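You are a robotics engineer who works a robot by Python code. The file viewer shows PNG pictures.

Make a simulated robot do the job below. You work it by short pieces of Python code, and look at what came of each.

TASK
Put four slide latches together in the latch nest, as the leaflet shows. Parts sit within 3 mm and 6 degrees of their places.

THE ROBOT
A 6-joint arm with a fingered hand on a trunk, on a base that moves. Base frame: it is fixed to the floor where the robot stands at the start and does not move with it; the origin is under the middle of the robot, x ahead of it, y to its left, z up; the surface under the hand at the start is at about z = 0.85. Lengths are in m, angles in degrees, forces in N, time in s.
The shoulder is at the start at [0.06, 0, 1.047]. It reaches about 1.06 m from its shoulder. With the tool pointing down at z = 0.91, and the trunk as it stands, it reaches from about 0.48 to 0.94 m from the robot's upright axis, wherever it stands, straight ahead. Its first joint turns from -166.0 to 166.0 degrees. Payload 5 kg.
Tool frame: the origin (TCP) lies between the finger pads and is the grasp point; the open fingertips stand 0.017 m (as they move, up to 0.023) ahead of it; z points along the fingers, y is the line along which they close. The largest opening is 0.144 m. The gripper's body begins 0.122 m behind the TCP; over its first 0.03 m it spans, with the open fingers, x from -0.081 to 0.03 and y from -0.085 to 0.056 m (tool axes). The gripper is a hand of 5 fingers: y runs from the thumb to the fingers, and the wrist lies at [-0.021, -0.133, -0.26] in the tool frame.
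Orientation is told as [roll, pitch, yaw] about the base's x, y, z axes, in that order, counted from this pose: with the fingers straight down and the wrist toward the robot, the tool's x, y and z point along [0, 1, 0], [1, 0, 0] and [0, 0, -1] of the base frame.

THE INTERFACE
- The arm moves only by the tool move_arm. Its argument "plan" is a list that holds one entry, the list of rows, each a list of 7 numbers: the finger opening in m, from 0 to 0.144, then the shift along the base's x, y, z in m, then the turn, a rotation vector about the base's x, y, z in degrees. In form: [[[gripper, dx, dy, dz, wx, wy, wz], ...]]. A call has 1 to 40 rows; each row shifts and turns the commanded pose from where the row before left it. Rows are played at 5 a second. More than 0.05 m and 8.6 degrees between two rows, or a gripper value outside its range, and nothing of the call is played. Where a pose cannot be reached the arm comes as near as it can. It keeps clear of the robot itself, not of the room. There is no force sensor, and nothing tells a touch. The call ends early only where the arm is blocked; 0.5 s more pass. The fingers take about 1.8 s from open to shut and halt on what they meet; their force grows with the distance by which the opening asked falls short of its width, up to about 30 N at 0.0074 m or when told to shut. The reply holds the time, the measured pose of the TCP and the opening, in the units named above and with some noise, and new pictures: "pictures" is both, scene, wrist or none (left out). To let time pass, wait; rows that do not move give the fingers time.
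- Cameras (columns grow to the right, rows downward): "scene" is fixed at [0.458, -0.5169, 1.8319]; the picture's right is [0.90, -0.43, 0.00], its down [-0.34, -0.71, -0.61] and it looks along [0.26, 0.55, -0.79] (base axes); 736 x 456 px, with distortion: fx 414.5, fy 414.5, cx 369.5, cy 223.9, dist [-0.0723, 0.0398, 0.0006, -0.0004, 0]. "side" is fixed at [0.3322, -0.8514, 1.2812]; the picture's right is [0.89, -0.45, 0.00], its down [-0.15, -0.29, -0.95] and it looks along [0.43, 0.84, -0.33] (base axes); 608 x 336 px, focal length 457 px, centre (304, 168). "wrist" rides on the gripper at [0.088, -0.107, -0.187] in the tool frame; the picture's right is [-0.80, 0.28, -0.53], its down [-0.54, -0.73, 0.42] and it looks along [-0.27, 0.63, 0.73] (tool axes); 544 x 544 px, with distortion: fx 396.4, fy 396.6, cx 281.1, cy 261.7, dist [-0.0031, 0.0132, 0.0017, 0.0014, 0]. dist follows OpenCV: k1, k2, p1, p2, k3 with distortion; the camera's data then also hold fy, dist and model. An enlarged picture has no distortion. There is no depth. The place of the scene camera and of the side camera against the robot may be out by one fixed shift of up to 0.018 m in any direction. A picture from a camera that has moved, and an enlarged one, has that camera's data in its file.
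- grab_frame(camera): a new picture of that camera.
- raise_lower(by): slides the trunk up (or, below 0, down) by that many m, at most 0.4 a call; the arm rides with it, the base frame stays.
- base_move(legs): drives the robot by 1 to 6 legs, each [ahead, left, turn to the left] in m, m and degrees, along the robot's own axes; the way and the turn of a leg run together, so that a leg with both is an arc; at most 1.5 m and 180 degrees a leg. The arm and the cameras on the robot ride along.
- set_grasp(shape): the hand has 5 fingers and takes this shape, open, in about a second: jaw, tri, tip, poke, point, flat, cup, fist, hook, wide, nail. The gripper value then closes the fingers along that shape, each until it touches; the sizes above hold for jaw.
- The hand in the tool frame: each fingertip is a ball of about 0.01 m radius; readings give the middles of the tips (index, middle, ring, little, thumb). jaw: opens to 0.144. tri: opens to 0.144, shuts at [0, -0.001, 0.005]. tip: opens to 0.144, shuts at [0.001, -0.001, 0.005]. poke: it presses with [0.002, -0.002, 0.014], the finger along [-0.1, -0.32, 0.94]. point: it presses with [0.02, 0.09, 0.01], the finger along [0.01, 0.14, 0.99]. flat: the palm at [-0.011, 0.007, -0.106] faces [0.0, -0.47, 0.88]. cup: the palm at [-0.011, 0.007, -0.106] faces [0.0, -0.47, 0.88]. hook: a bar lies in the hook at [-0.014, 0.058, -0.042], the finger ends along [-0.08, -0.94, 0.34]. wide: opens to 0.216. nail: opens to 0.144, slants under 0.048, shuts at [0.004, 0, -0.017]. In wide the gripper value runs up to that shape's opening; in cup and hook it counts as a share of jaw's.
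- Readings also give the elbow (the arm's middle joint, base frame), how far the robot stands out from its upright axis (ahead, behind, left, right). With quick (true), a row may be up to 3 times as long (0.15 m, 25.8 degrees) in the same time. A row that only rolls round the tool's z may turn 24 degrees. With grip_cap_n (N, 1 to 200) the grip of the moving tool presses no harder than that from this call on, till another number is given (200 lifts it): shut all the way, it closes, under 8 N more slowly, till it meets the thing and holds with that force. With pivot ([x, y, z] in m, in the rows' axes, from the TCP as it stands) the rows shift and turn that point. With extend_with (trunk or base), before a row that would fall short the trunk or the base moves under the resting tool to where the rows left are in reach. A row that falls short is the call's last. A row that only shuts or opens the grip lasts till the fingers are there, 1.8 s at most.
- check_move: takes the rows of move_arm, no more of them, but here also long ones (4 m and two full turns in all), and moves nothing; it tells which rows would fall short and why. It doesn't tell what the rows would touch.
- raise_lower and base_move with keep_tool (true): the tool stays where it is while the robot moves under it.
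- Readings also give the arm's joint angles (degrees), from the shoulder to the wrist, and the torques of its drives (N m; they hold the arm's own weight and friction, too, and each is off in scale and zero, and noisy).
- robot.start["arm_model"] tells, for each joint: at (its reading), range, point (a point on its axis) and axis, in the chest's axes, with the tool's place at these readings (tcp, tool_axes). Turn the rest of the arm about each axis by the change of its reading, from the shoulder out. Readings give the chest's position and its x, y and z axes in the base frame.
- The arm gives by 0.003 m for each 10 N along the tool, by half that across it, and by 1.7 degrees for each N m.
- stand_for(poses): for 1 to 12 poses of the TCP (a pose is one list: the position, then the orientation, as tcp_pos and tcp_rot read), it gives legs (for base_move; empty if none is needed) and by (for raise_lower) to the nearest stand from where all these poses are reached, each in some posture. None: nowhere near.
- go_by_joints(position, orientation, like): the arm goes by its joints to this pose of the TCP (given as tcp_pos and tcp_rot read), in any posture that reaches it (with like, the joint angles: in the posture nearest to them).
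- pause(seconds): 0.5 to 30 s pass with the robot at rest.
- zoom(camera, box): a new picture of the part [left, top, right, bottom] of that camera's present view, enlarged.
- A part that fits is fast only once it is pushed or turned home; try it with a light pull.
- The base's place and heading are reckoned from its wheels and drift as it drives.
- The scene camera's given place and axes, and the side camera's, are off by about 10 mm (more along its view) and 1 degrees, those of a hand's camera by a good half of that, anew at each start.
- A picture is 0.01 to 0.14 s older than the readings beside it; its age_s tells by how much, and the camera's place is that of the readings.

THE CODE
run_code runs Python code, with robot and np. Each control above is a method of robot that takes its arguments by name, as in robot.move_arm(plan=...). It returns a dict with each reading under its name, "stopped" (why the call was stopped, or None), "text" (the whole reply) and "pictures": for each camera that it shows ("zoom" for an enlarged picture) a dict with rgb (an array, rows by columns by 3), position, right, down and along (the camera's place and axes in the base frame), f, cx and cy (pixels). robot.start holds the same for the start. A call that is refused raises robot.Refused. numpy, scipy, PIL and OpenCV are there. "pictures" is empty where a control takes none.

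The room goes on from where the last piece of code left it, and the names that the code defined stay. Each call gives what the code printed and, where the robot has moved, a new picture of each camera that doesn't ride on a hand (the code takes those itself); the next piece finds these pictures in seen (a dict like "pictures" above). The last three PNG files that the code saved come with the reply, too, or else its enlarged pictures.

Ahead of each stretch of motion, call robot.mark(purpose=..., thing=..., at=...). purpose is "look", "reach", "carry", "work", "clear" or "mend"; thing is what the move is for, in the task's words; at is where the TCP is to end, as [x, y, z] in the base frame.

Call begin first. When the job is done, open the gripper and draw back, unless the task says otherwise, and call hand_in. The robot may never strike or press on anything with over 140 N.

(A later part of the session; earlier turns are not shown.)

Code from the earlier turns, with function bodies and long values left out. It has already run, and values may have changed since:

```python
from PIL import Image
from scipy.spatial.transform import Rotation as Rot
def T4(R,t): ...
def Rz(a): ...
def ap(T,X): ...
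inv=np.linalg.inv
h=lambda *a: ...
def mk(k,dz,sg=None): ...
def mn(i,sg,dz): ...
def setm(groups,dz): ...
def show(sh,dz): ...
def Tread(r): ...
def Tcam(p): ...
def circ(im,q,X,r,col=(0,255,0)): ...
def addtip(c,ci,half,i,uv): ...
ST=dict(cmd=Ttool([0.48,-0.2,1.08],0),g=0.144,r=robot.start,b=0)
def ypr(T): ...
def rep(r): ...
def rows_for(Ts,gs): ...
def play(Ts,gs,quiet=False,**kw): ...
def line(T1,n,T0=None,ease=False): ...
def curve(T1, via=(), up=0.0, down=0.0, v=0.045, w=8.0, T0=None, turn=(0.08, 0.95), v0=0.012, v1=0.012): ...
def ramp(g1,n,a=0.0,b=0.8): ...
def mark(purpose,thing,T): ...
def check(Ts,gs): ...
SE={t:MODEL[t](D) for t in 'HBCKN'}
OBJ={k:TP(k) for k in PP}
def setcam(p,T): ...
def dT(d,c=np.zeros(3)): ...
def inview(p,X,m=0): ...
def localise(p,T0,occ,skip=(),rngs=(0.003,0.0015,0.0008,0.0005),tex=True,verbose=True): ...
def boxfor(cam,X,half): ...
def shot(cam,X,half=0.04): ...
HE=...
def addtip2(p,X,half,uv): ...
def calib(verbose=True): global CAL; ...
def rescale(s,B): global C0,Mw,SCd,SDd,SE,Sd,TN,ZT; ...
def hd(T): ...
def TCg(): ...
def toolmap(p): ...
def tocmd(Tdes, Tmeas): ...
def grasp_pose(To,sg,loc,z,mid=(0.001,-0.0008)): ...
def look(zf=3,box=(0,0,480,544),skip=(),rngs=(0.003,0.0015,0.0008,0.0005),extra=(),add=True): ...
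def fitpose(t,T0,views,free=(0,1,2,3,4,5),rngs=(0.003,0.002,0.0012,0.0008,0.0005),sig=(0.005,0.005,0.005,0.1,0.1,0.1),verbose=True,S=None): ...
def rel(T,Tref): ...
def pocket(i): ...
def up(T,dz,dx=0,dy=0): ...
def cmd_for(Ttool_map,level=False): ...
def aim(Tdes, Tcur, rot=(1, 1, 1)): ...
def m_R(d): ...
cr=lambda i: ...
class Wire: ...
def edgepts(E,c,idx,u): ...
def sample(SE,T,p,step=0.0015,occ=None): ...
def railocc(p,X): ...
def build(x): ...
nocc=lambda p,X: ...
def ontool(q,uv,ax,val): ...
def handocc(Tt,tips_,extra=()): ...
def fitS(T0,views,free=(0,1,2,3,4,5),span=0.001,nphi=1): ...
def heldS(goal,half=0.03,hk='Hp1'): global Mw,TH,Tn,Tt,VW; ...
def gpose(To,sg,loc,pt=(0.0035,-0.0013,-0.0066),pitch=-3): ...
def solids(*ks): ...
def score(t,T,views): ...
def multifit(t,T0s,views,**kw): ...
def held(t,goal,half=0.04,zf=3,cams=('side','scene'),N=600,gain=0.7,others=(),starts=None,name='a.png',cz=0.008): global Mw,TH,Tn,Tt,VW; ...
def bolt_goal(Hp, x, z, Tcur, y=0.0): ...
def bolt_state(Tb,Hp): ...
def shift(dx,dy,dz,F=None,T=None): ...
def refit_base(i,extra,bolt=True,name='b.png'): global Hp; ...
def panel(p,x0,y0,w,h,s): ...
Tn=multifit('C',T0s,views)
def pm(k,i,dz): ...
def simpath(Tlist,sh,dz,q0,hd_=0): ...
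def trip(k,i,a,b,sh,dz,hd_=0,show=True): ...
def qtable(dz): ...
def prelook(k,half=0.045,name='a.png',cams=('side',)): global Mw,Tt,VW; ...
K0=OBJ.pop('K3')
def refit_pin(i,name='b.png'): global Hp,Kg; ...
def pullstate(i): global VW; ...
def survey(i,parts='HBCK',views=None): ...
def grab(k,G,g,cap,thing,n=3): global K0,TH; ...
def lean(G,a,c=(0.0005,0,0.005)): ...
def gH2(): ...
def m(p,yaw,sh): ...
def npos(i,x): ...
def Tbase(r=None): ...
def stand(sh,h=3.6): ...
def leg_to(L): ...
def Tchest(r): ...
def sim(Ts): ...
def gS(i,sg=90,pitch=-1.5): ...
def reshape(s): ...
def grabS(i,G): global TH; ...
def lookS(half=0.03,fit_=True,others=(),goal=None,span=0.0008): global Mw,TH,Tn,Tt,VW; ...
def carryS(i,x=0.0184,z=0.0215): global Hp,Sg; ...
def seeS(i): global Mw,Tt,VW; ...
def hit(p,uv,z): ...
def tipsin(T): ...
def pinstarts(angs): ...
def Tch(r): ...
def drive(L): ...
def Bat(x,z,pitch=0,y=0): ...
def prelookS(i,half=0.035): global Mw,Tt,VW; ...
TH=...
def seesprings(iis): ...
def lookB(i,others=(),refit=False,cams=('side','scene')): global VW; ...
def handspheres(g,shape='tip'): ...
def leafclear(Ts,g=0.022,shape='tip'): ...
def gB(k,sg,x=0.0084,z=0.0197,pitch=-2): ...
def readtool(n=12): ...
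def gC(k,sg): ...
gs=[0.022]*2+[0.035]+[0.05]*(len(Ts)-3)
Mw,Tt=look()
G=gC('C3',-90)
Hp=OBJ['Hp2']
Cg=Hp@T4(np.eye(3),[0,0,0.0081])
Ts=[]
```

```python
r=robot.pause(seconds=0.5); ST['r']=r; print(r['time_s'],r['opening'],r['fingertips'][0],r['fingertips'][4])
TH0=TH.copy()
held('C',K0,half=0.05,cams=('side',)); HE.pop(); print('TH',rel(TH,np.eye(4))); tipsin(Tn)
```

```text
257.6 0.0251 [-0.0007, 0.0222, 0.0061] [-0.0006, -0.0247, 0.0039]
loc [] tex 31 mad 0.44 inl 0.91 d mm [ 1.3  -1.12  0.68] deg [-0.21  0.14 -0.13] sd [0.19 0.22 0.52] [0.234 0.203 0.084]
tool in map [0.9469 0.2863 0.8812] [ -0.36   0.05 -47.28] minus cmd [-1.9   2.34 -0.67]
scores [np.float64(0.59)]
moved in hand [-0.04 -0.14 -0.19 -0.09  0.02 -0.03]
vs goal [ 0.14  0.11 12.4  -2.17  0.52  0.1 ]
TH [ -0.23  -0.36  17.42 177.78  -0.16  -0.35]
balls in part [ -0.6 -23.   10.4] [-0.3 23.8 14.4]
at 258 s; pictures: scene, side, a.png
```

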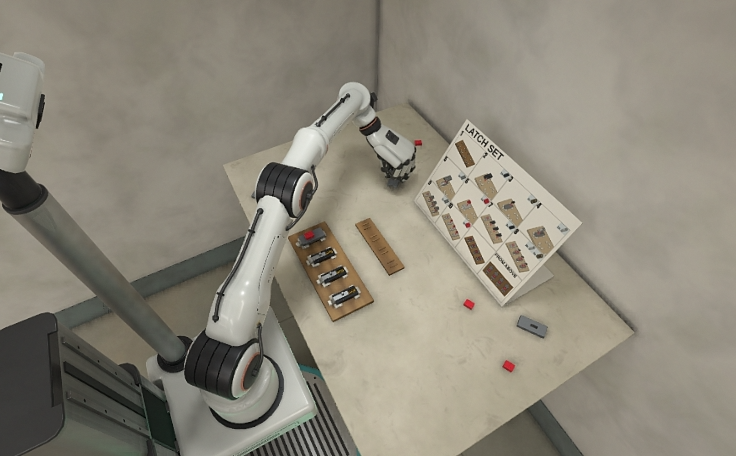

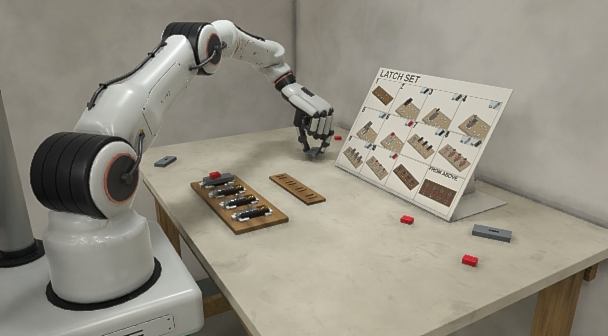

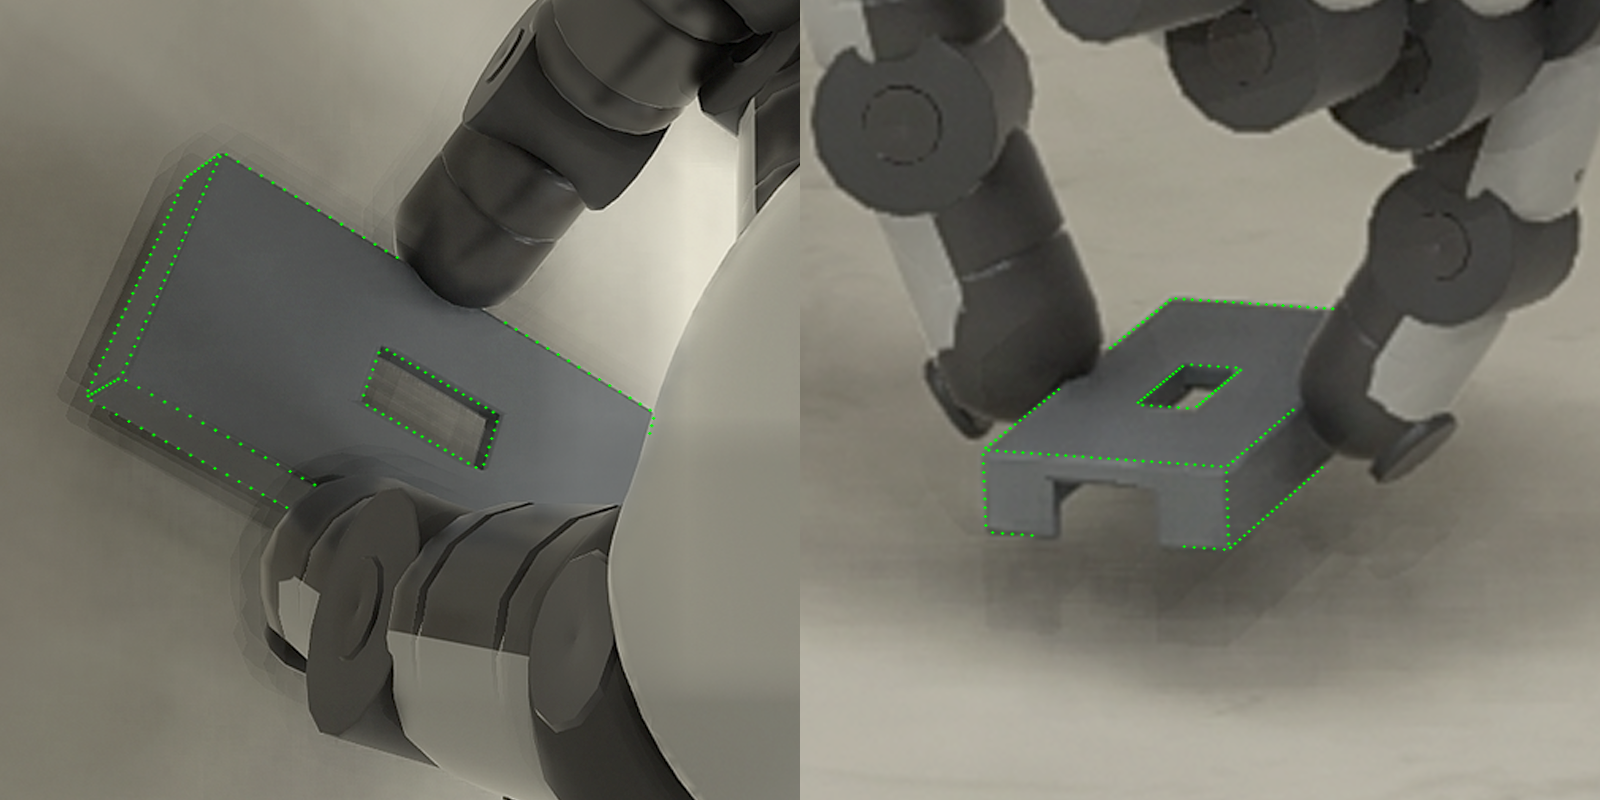

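```python
Tt[:3,3]=ST['cmd'][:3,3]-[0.0018,-0.0015,0.0012]
C=aim(up(Cg,0.0225),Tt@TH,rot=(0.8,0.5,1)); C[:3,3]+=[0.0007,-0.0003,0]; print(C[:3,3],ypr(C))
Ts=curve(C,via=[(0.76,0.135,0.917)],up=0.02,down=0.008,v=0.035,w=6)
print(np.c_[np.array([np.r_[T[:3,3],ypr(T)] for T in Ts]).round(3),leafclear(Ts,0.025)])
if leafclear(Ts,0.025).min()>20:
    play(Ts,[0.0]*len(Ts))
    held('C',Cg,half=0.05,cams=('side','scene'),starts=[[0,0,0,0,0.06,0],[0,0,0,0,-0.06,0],[0,0,-0.002,0,0,0]]); print('TH',rel(TH,np.eye(4))); tipsin(Tn)
    VW=[Mw,shot('side',Hp[:3,3],0.05)]
    refit_base(2,[(SE['C'][0],Tn)],bolt=True); Cg=Hp@T4(np.eye(3),[0,0,0.0081]); print('cover vs seat',rel(Tn,Cg))
```

```text
[0.6288 0.1037 0.9126] [  0.4791   1.7109 -86.2681]
[[  0.94    0.277   0.893   0.      0.    -47.036  45.   ]
 [  0.918   0.259   0.9     0.018   0.063 -48.486  44.   ]
 [  0.892   0.239   0.905   0.058   0.208 -51.801  54.   ]
 [  0.867   0.219   0.908   0.105   0.373 -55.596  76.   ]
 [  0.841   0.2     0.91    0.155   0.554 -59.738 101.   ]
 [  0.814   0.181   0.912   0.208   0.744 -64.092 129.   ]
 [  0.786   0.165   0.914   0.262   0.937 -68.524 159.   ]
 [  0.757   0.149   0.916   0.316   1.128 -72.899 189.   ]
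 [  0.728   0.135   0.917   0.367   1.31  -77.082 220.   ]
 [  0.698   0.121   0.919   0.414   1.479 -80.941 252.   ]
 [  0.667   0.113   0.918   0.455   1.625 -84.306 284.   ]
 [  0.642   0.107   0.917   0.479   1.711 -86.268 301.   ]
 [  0.629   0.104   0.913   0.479   1.711 -86.268 310.   ]]
t 260.7 stopped None tcp [0.6296, 0.1035, 0.9129] [0.5, 1.7, -86.3] open 0.0251 cmd [0.6288 0.1037 0.9126] [  0.48   1.71 -86.27]
  tips [-0.0007, 0.0222, 0.0061] [-0.0006, -0.0247, 0.0039] q [-52.5, 11.9, 0.0, 113.8, -52.3, 101.0, 119.4] chest [0.2787, -0.1654, 1.0455]
loc ['N', 'R', 'Cp1', 'Kp1', 'Hp3', 'Hp4', 'Hp2', 'Bp4', 'Bp3'] tex 101 mad 0.86 inl 0.84 d mm [-0.05  0.68 -0.29] deg [ 0.15 -0.14  0.04] sd [0.02 0.02 0.03] [0.01  0.012 0.006]
tool in map [0.6265 0.1055 0.9122] [  0.65   1.63 -86.26] minus cmd [-2.33  1.79 -0.35]
scores [np.float64(0.66), np.float64(0.66), np.float64(0.66), np.float64(0.66)]
moved in hand [ 0.32  0.39  0.81  0.24  0.14 -0.13]
vs goal [ 0.64  0.34 24.16 -0.35 -0.36  0.1 ]
TH [  0.09  -0.78  16.62 178.02  -0.29  -0.21]
balls in part [ -0.9 -23.3   9.7] [-0.7 23.5 13.5]
fit H 270 0.5 0.93 sd [0.03 0.06 0.06]
housing [ 0.53 -0.16  0.1   0.    0.    0.01]
fit B 169 0.72 0.98 sd [0.06 0.12 0.16]
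bolt [-15.86   0.13   2.76   0.     0.     0.32]
cover vs seat [ 0.55  0.27 24.16 -0.35 -0.36  0.23]
at 261 s; pictures: scene, side, a.png, b.png
```

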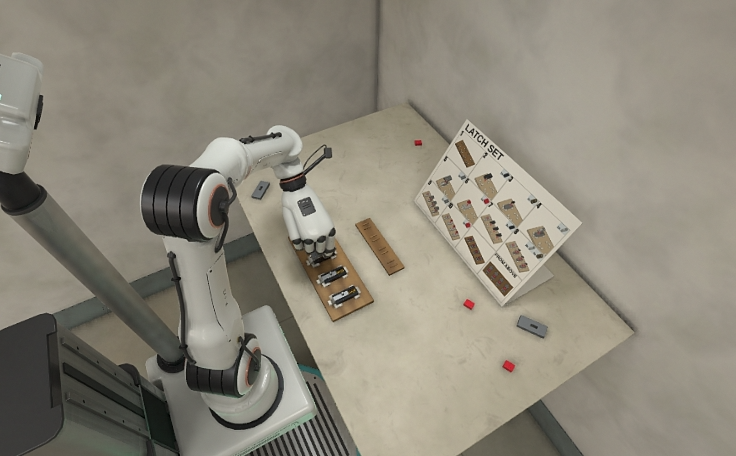

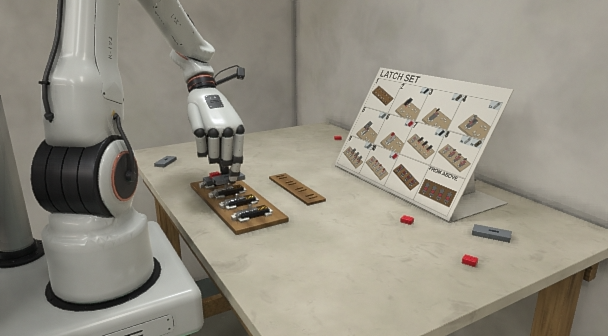

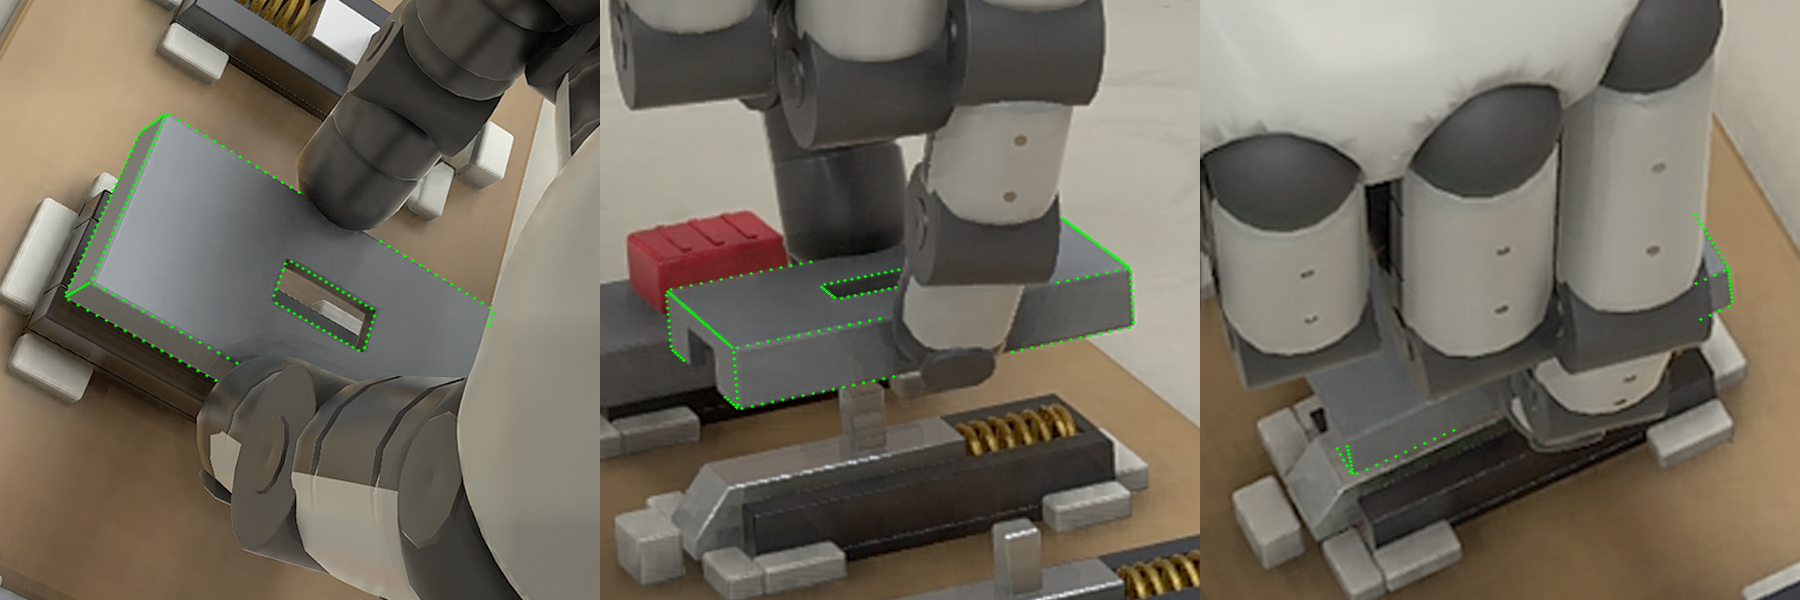

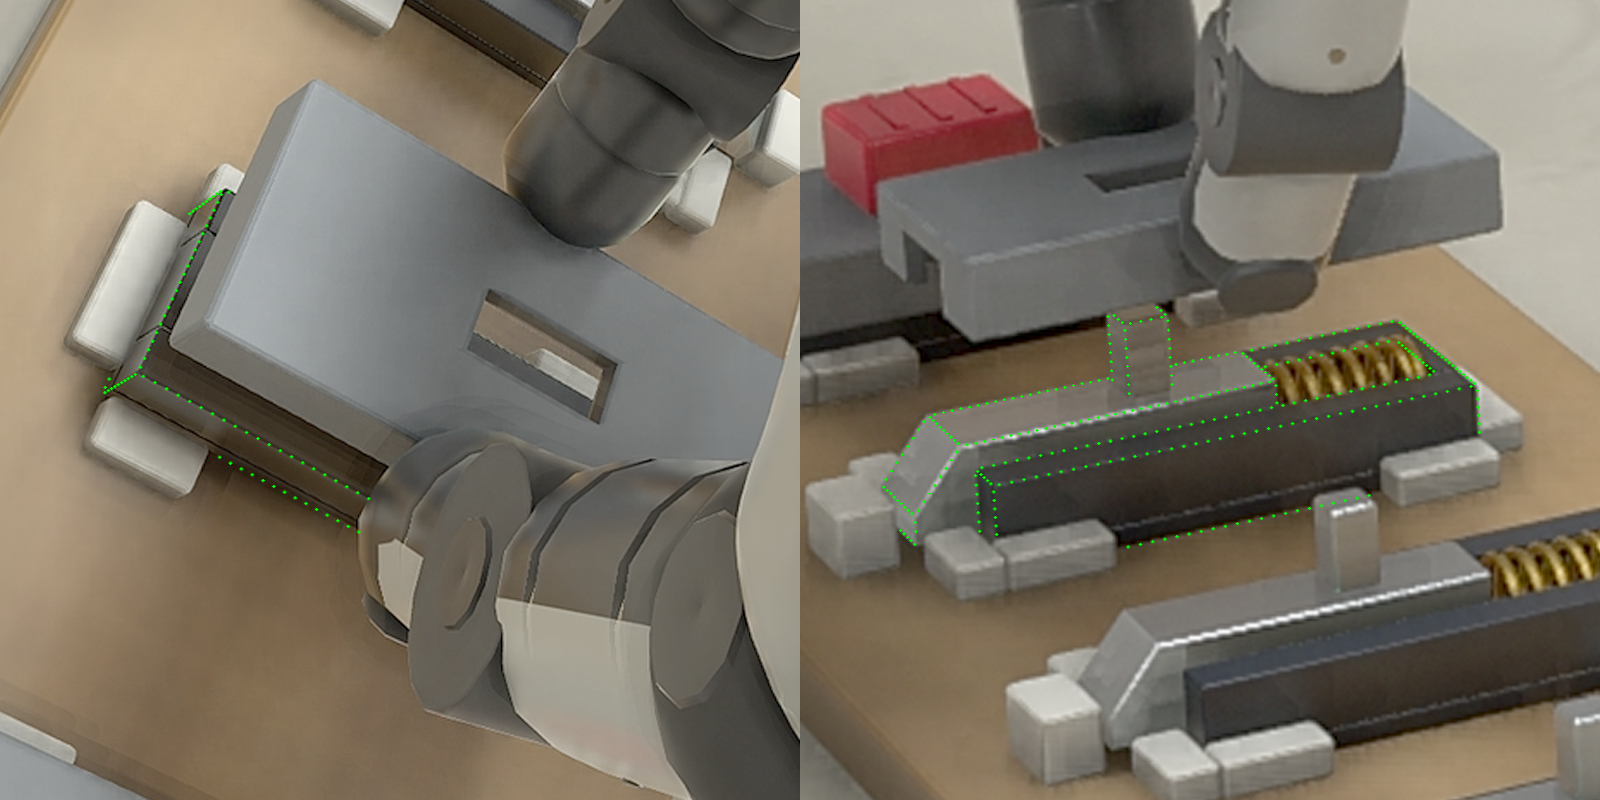

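```python
def lookC(i,cams=('side',),st=()):
    held('C',Cg,half=0.05,cams=cams,others=(f'Bp{i}',),starts=list(st)); print('TH',rel(TH,np.eye(4)))
C=aim(up(Cg,0.0107),Tn,rot=(0,0,0))
play(line(C,3,ease=True),[0.0]*3)
lookC(2)
```

```text
t 261.7 stopped None tcp [0.6285, 0.1024, 0.8983] [0.2, 1.6, -86.4] open 0.0251 cmd [0.6283 0.1034 0.8991] [  0.48   1.71 -86.27]
  tips [-0.0007, 0.0222, 0.0061] [-0.0006, -0.0247, 0.0039] q [-52.5, 13.1, 0.0, 114.6, -51.2, 98.7, 120.9] chest [0.2788, -0.1654, 1.0455]
loc ['N', 'R', 'Cp1', 'Kp1', 'Hp3', 'Hp4', 'Hp2', 'Bp4', 'Bp3'] tex 56 mad 0.83 inl 0.85 d mm [ 1.18  1.3  -1.06] deg [ 0.08 -0.12  0.09] sd [0.02 0.02 0.03] [0.011 0.012 0.006]
tool in map [0.6256 0.1048 0.8977] [  0.37   1.58 -86.33] minus cmd [-2.67  1.43 -1.48]
scores [np.float64(0.67)]
moved in hand [-0.04 -0.09 -0.09 -0.18  0.11 -0.  ]
vs goal [-0.47 -0.44  9.48 -0.59  0.03  0.17]
TH [  0.06  -0.69  16.71 177.83  -0.4   -0.21]
at 262 s; pictures: scene, side, a.png
```

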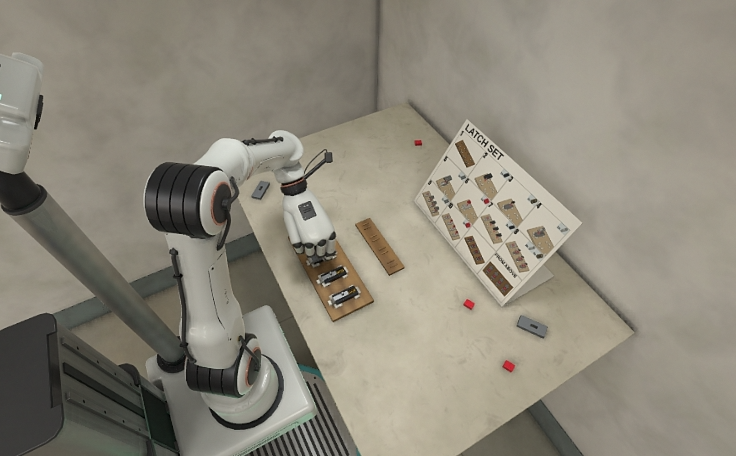

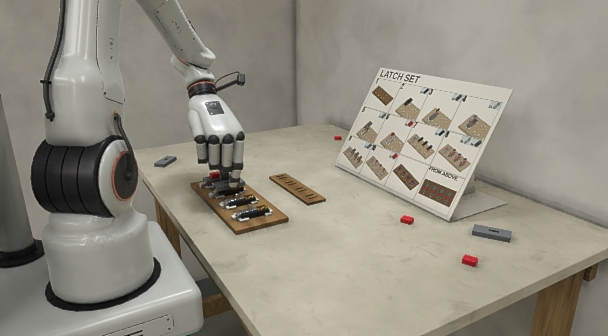

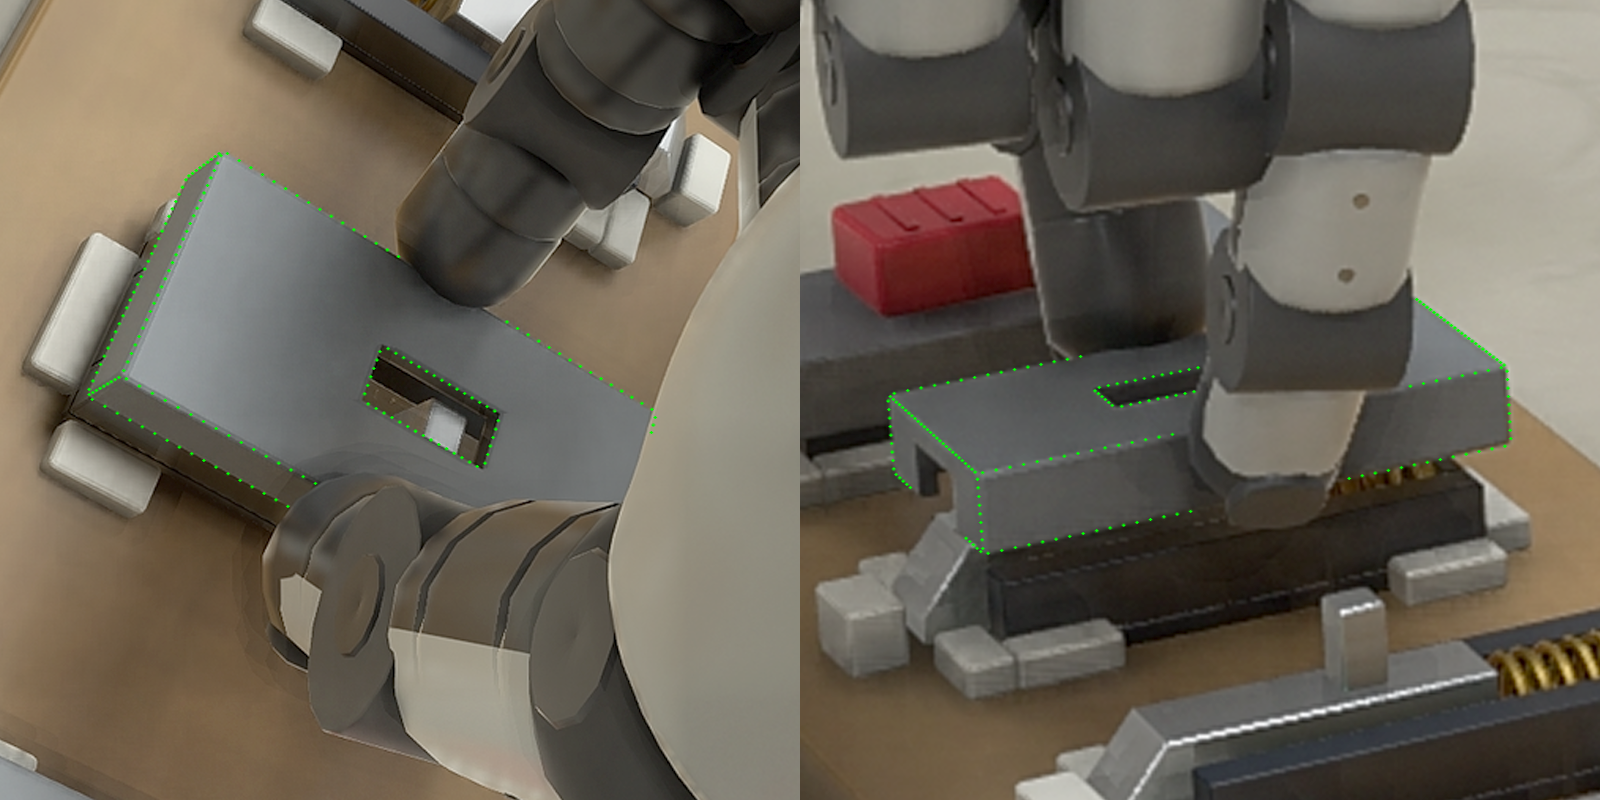

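```python
play([shift(0.2,0.3,-2.2),shift(0.2,0.3,-4.6)],[0.0]*2)
lookC(2)
```

```text
t 262.4 stopped None tcp [0.6282, 0.1023, 0.8933] [0.1, 1.6, -86.4] open 0.0251 cmd [0.6284 0.1037 0.8945] [  0.48   1.71 -86.27]
  tips [-0.0007, 0.0222, 0.0061] [-0.0006, -0.0247, 0.0039] q [-52.5, 13.6, 0.0, 114.7, -51.0, 98.1, 121.4] chest [0.2787, -0.1654, 1.0455]
loc ['N', 'R', 'Cp1', 'Kp1', 'Hp3', 'Hp4', 'Hp2', 'Bp2', 'Bp4', 'Bp3'] tex 81 mad 0.82 inl 0.85 d mm [ 0.85 -0.74 -0.33] deg [ 0.12 -0.13 -0.01] sd [0.02 0.02 0.03] [0.011 0.012 0.006]
tool in map [0.6255 0.1053 0.8935] [  0.34   1.55 -86.32] minus cmd [-2.97  1.61 -1.03]
scores [np.float64(0.61)]
moved in hand [ 0.22  0.18  0.13  0.6  -0.57  0.08]
vs goal [-0.35  0.22  5.46 -0.03 -0.51  0.27]
TH [  0.28  -0.87  16.58 178.43   0.16  -0.31]
at 262 s; pictures: scene, side, a.png
```

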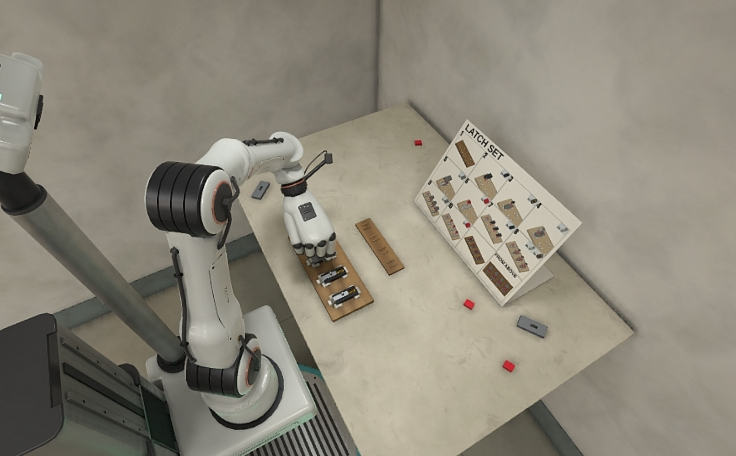

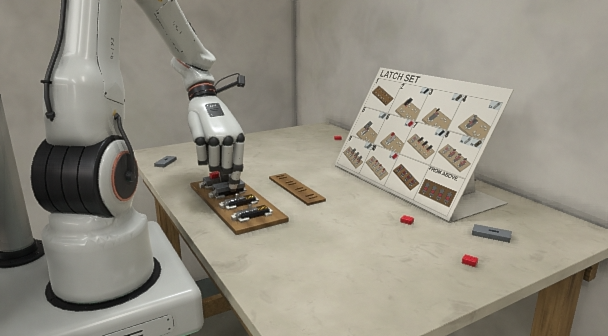

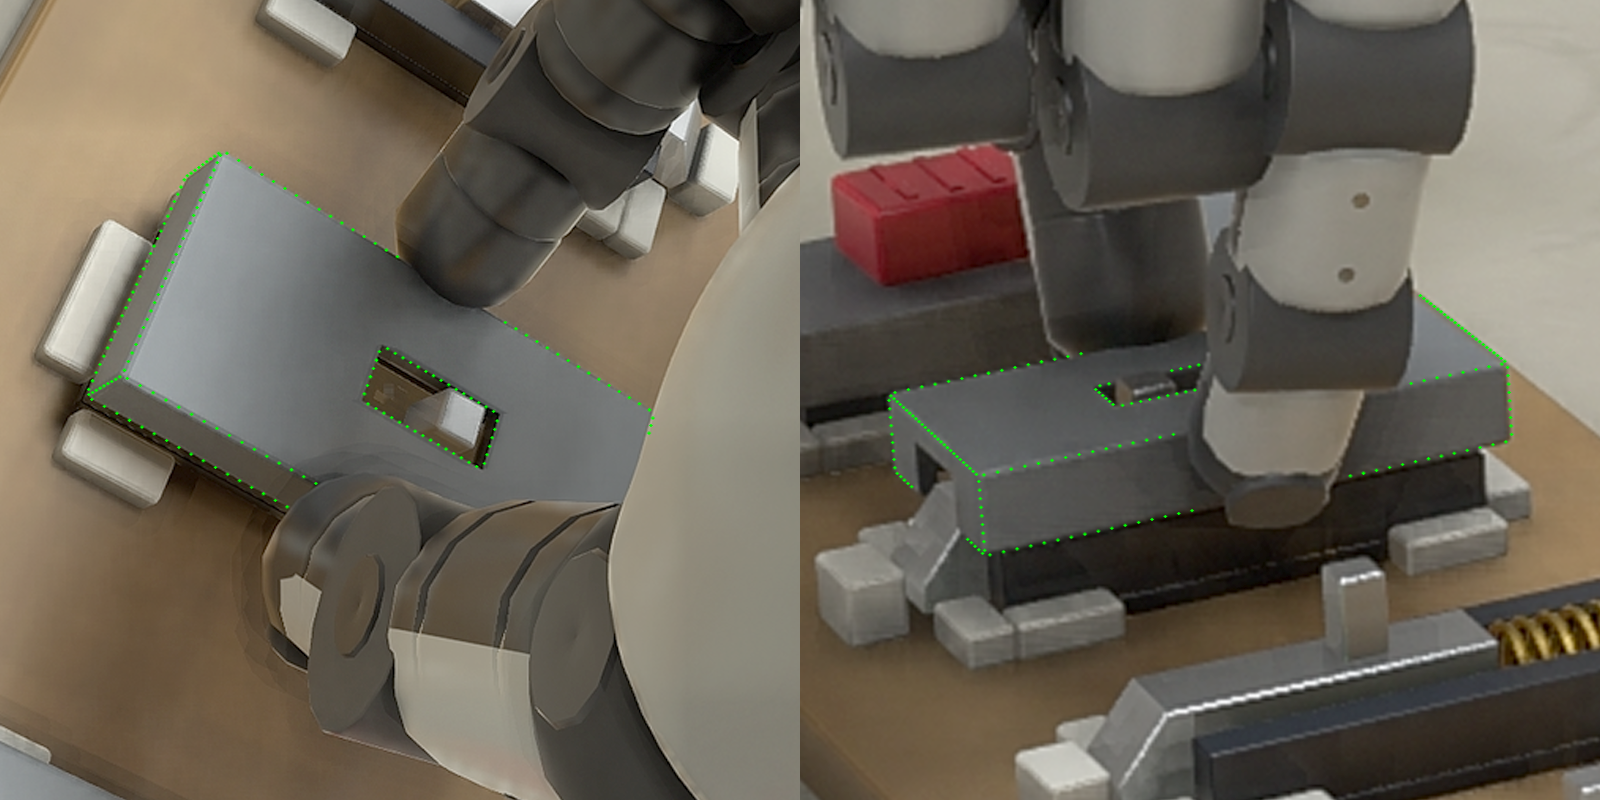

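```python
tq0=np.array(ST['r']['joint torques'])
play([shift(0.25,-0.1,-1.6),shift(0.25,-0.1,-3.4),shift(0.25,-0.1,-5.0)],[0.0]*3)
print(np.array(ST['r']['joint torques'])-tq0)
lookC(2,st=[[0,0,0.002,0,0.08,0],[0,0,0.002,0,-0.08,0],[0,0,0.003,0,0,0]])
```

```text
t 263.5 stopped None tcp [0.6283, 0.1024, 0.8897] [0.2, 1.6, -86.4] open 0.0251 cmd [0.6287 0.1036 0.8895] [  0.48   1.71 -86.27]
  tips [-0.0007, 0.0222, 0.0061] [-0.0006, -0.0247, 0.0039] q [-52.4, 14.0, 0.0, 114.9, -50.7, 97.1, 122.0] chest [0.2787, -0.1654, 1.0455]
[-0.36  0.48 -0.06  0.   -0.01  0.02  0.01]
loc ['N', 'R', 'Cp1', 'Kp1', 'Hp3', 'Hp4', 'Hp2', 'Bp2', 'Bp4', 'Bp3'] tex 85 mad 0.81 inl 0.85 d mm [1.4  0.42 0.52] deg [ 0.07 -0.1  -0.  ] sd [0.02 0.02 0.03] [0.01  0.012 0.006]
tool in map [0.6261 0.1052 0.8887] [  0.37   1.59 -86.3 ] minus cmd [-2.58  1.57 -0.79]
scores [np.float64(0.64), np.float64(0.63), np.float64(0.37), np.float64(0.37)]
moved in hand [-0.24 -0.17 -0.25 -0.44  0.53 -0.2 ]
vs goal [ 0.06 -0.1   0.45 -0.42 -0.01  0.09]
TH [  0.04  -0.69  16.83 177.99  -0.37  -0.1 ]
at 263 s; pictures: scene, side, a.png
```

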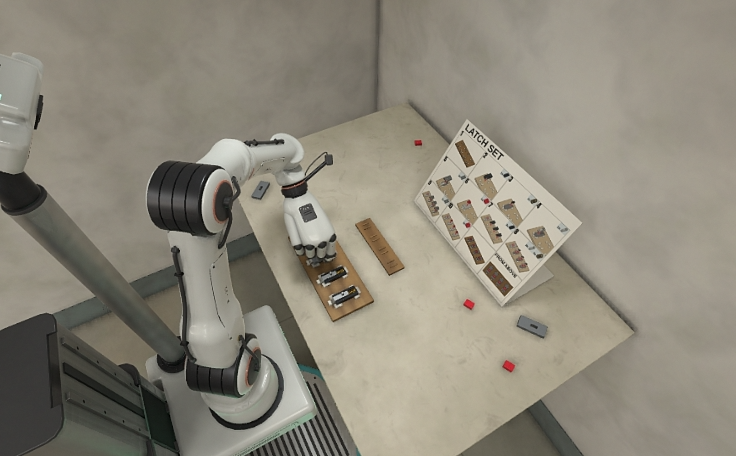

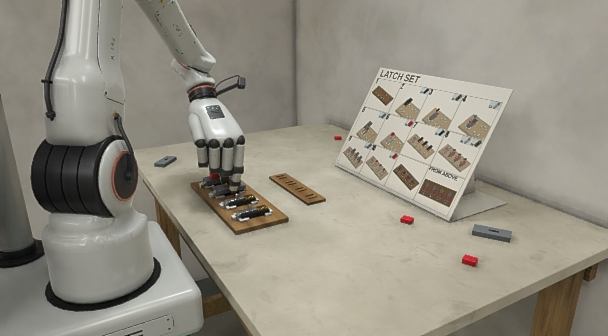

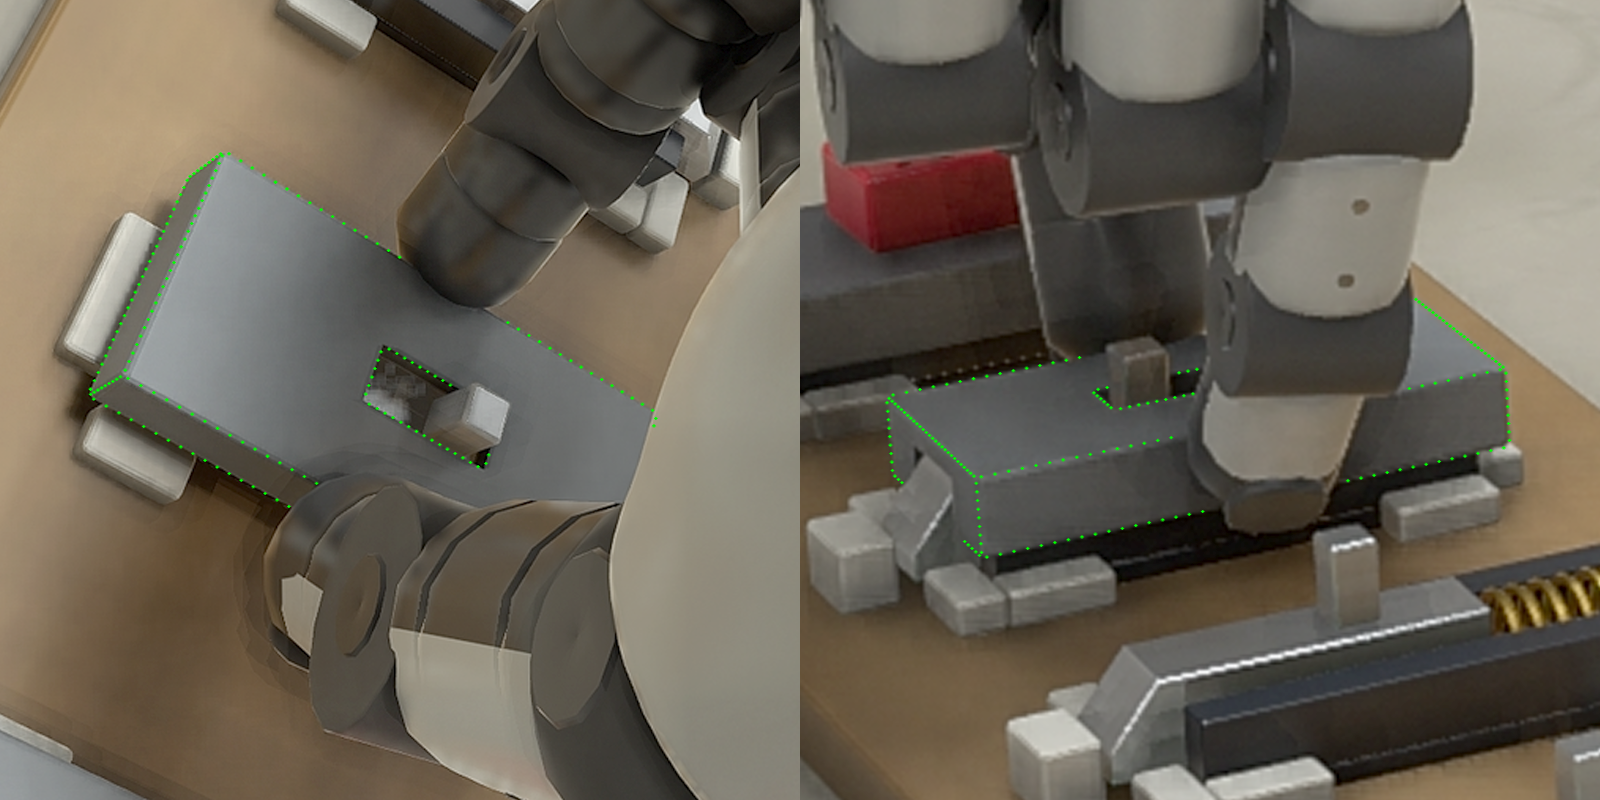

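```python
def force(tq0):
    r=ST['r']; h=r['robot x, y, heading'][2]; ch=T4(Rz(h),r['chest position']); q=np.array(r['joint angles'])[[0,1,3,4,5,6]]
    am=robot.start['arm_model']; idx=[0,1,3,4,5,6]; A=np.eye(4); J=[]; 
    tcp=inv(ch)@np.r_[r['tcp_pos'],1]
    for k,j in enumerate(idx):
        a=A[:3,:3]@np.array(am['axis'][j]); p=ap(A,am['point'][j]); J.append(np.cross(a,tcp[:3]-p))
        Rj=Rot.from_rotvec(np.array(am['axis'][j])*np.radians(q[k]-am['at'][j])).as_matrix(); A=A@T4(Rj,np.array(am['point'][j])-Rj@np.array(am['point'][j]))
    d=(np.array(r['joint torques'])-tq0)[idx]; F=np.linalg.lstsq(np.array(J),-d,rcond=None)[0]; Jz=np.array(J)[:,2]
    print('dtq',d.round(2),'force on hand',(ch[:3,:3]@F).round(1),'z only %.1f'%(-(d@Jz)/(Jz@Jz)))
tq0=np.array(ST['r']['joint torques']); z0=Tt[2,3]
mark('work','cover',shift(0,0,-5.5))
play([shift(0,0,-2.0),shift(0,0,-4.0),shift(0,0,-5.5)],[0.0]*3); force(tq0)
lookC(2,st=[[0,0,0.002,0,0,0],[0,0,0.0035,0,0,0]]); print('tool went',(Tt[2,3]-z0)*1000); tipsin(Tn)
```

```text
t 264.2 stopped None tcp [0.6295, 0.1037, 0.8865] [0.4, 1.7, -86.5] open 0.0253 cmd [0.6287 0.1036 0.884 ] [  0.48   1.71 -86.27]
  tips [0.0002, 0.023, 0.0063] [-0.0006, -0.0247, 0.0039] q [-52.5, 14.2, 0.0, 115.0, -50.5, 96.7, 122.4] chest [0.2784, -0.1656, 1.0457]
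dtq [-0.04  2.8   1.9   0.54 -0.46 -0.17] force on hand [-0.  -0.2  7.5] z only 7.3
loc ['N', 'R', 'Cp1', 'Kp1', 'Hp3', 'Hp4', 'Bp2', 'Bp4', 'Bp3'] tex 83 mad 0.79 inl 0.85 d mm [0.96 0.04 0.26] deg [ 0.03 -0.05 -0.06] sd [0.02 0.02 0.03] [0.01  0.012 0.006]
tool in map [0.6261 0.1054 0.8868] [  0.48   1.66 -86.34] minus cmd [-2.65  1.77  2.73]
scores [np.float64(0.62), np.float64(0.62), np.float64(0.62)]
moved in hand [-0.16 -0.17  1.7   0.49  0.27  0.05]
vs goal [-0.13 -0.04  0.17  0.14  0.15  0.09]
TH [ -0.11  -0.58  15.12 178.48  -0.64  -0.14]
tool went -1.9870625828862787
balls in part [  0.2 -23.8   8.2] [-0.6 23.8 11.8]
at 264 s; pictures: scene, side, a.png
```

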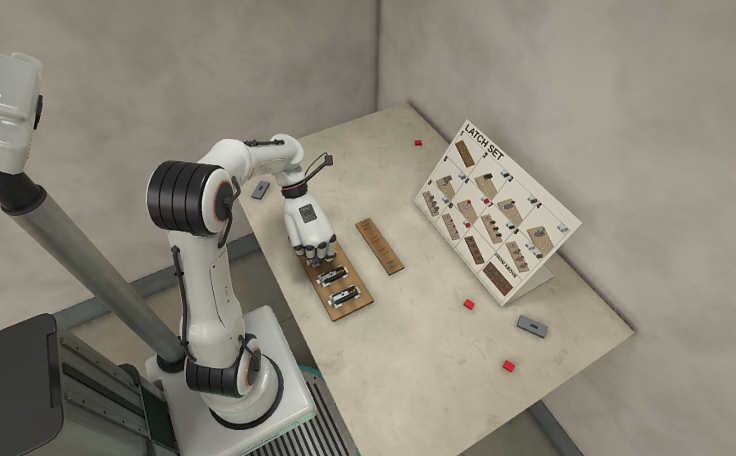

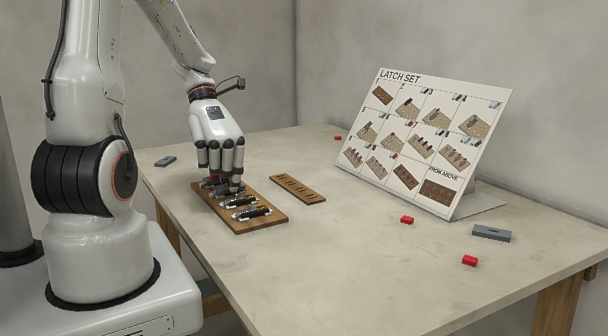

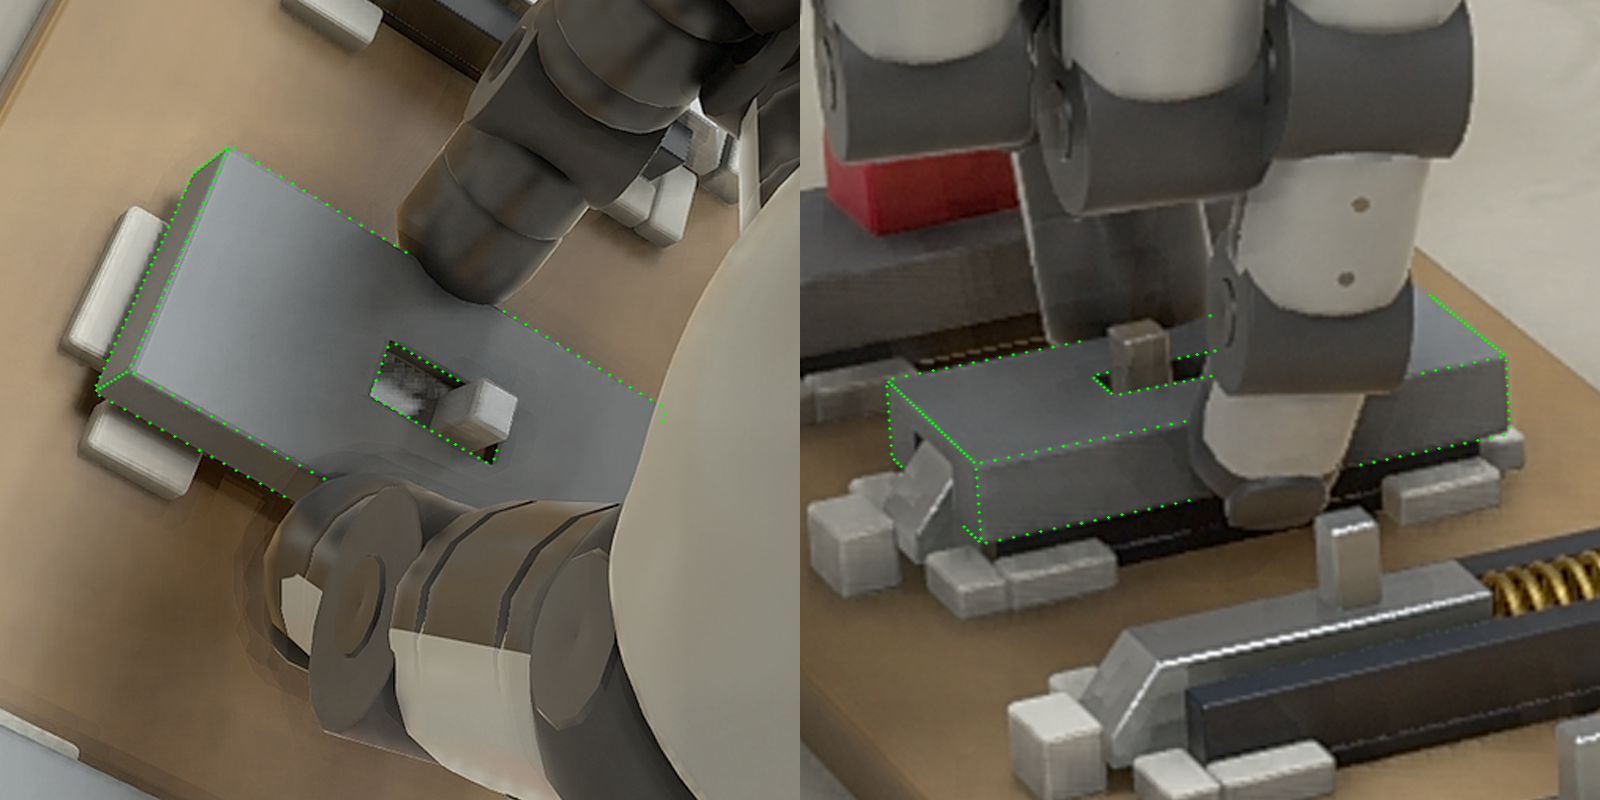

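```python
play([shift(0,0,-2.5)],[0.0],quiet=True); force(tq0)
Cd=shift(0,0,5.0)
mark('clear','cover',shift(0,0,30))
play([Cd],[0.0],quiet=True)
play([Cd],[0.042]); OBJ['Cp2']=up(Cg,0.00017)
G=gC('C2',-90); print(G[:3,3],ypr(G))
C=cmd_for(G); C[2,3]+=0.021
Cu=shift(0,0,24); Ts=[shift(0,0,9),Cu]+curve(C,via=[(0.86,-0.22,0.95)],up=0.035,down=0.035,T0=Cu,v0=0.025,turn=(0.15,0.92),w=8.2)
gs=[0.042]*2+[0.05]*(len(Ts)-2)
print(np.c_[np.array([np.r_[T[:3,3],ypr(T)] for T in Ts]).round(3),leafclear(Ts,0.05)]); print(sim(Ts+[cmd_for(G)]).round(0)); check(Ts+[cmd_for(G)],gs+[0.05]); print(leafclear([cmd_for(G)],0.05))
```

```text
dtq [-0.04  5.15  3.2   0.82 -1.06 -0.17] force on hand [-0.8 -0.7 14.1] z only 13.2
t 266.7 stopped None tcp [0.63, 0.1016, 0.886] [0.4, 1.7, -86.5] open 0.0413 cmd [0.6287 0.1036 0.8865] [  0.48   1.71 -86.27]
  tips [0.0, 0.032, 0.0064] [-0.0001, -0.0323, 0.0044] q [-52.4, 14.3, 0.0, 115.0, -50.5, 96.6, 122.5] chest [0.2788, -0.1654, 1.0455]
[ 1.0292 -0.3094  0.8674] [ 0.      0.     36.5226]
[[  0.629   0.104   0.896   0.479   1.711 -86.268 301.   ]
 [  0.629   0.104   0.911   0.479   1.711 -86.268 309.   ]
 [  0.639   0.089   0.933   0.479   1.711 -86.268 310.   ]
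 [  0.663   0.055   0.941   0.479   1.711 -86.268 295.   ]
 [  0.688   0.02    0.945   0.461   1.647 -81.712 275.   ]
 [  0.71   -0.01    0.946   0.43    1.536 -73.695 253.   ]
 [  0.729  -0.037   0.947   0.399   1.424 -65.679 232.   ]
 [  0.747  -0.061   0.948   0.367   1.312 -57.663 213.   ]
 [  0.764  -0.085   0.948   0.336   1.201 -49.646 195.   ]
 [  0.781  -0.107   0.948   0.305   1.089 -41.63  177.   ]
 [  0.798  -0.129   0.948   0.274   0.977 -33.614 160.   ]
 [  0.816  -0.15    0.948   0.242   0.866 -25.597 143.   ]
 [  0.834  -0.17    0.947   0.211   0.754 -17.581 126.   ]
 [  0.852  -0.19    0.946   0.18    0.642  -9.565 109.   ]
 [  0.872  -0.21    0.945   0.149   0.53   -1.548  91.   ]
 [  0.894  -0.228   0.943   0.117   0.419   6.468  72.   ]
 [  0.918  -0.247   0.94    0.086   0.307  14.484  53.   ]
 [  0.945  -0.265   0.937   0.055   0.195  22.501  32.   ]
 [  0.976  -0.282   0.929   0.023   0.084  30.517  15.   ]
 [  1.007  -0.298   0.918   0.      0.     36.523  18.   ]
 [  1.027  -0.309   0.904   0.      0.     36.523  31.   ]
 [  1.031  -0.311   0.889   0.      0.     36.523  32.   ]]
[[-53.  13. 115. -51.  98. 121.   0.]
 [-53.  12. 114. -52. 101. 120.   0.]
 [-51.   9. 114. -54. 103. 116.   0.]
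 [-46.   7. 115. -56. 102. 112.   0.]
 [-41.   4. 118. -58.  97. 107.   0.]
 [-37.   1. 122. -60.  90. 101.   0.]
 [-33.  -2. 125. -61.  83.  96.   0.]
 [-28.  -5. 128. -62.  74.  90.   0.]
 [-23.  -7. 130. -61.  65.  83.   0.]
 [-17.  -8. 131. -59.  55.  76.   0.]
 [-11.  -9. 132. -55.  46.  66.   0.]
 [ -4.  -8. 131. -48.  36.  53.   0.]
 [  2.  -6. 130. -35.  28.  34.   0.]
 [  8.  -3. 127. -15.  24.   6.   0.]
 [ 13.   1. 123.   7.  24. -25.   0.]
 [ 17.   6. 117.  22.  29. -50.   0.]
 [ 20.  12. 110.  28.  36. -68.   0.]
 [ 23.  18. 102.  29.  44. -81.   0.]
 [ 24.  26.  92.  27.  53. -91.   0.]
 [ 25.  34.  81.  25.  60. -97.   0.]
 [ 26.  39.  75.  24.  61. -97.   0.]
 [ 26.  41.  75.  25.  60. -98.   0.]
 [ 26.  42.  76.  27.  58. -99.   0.]]
[30.]
at 267 s; pictures: scene, side
```

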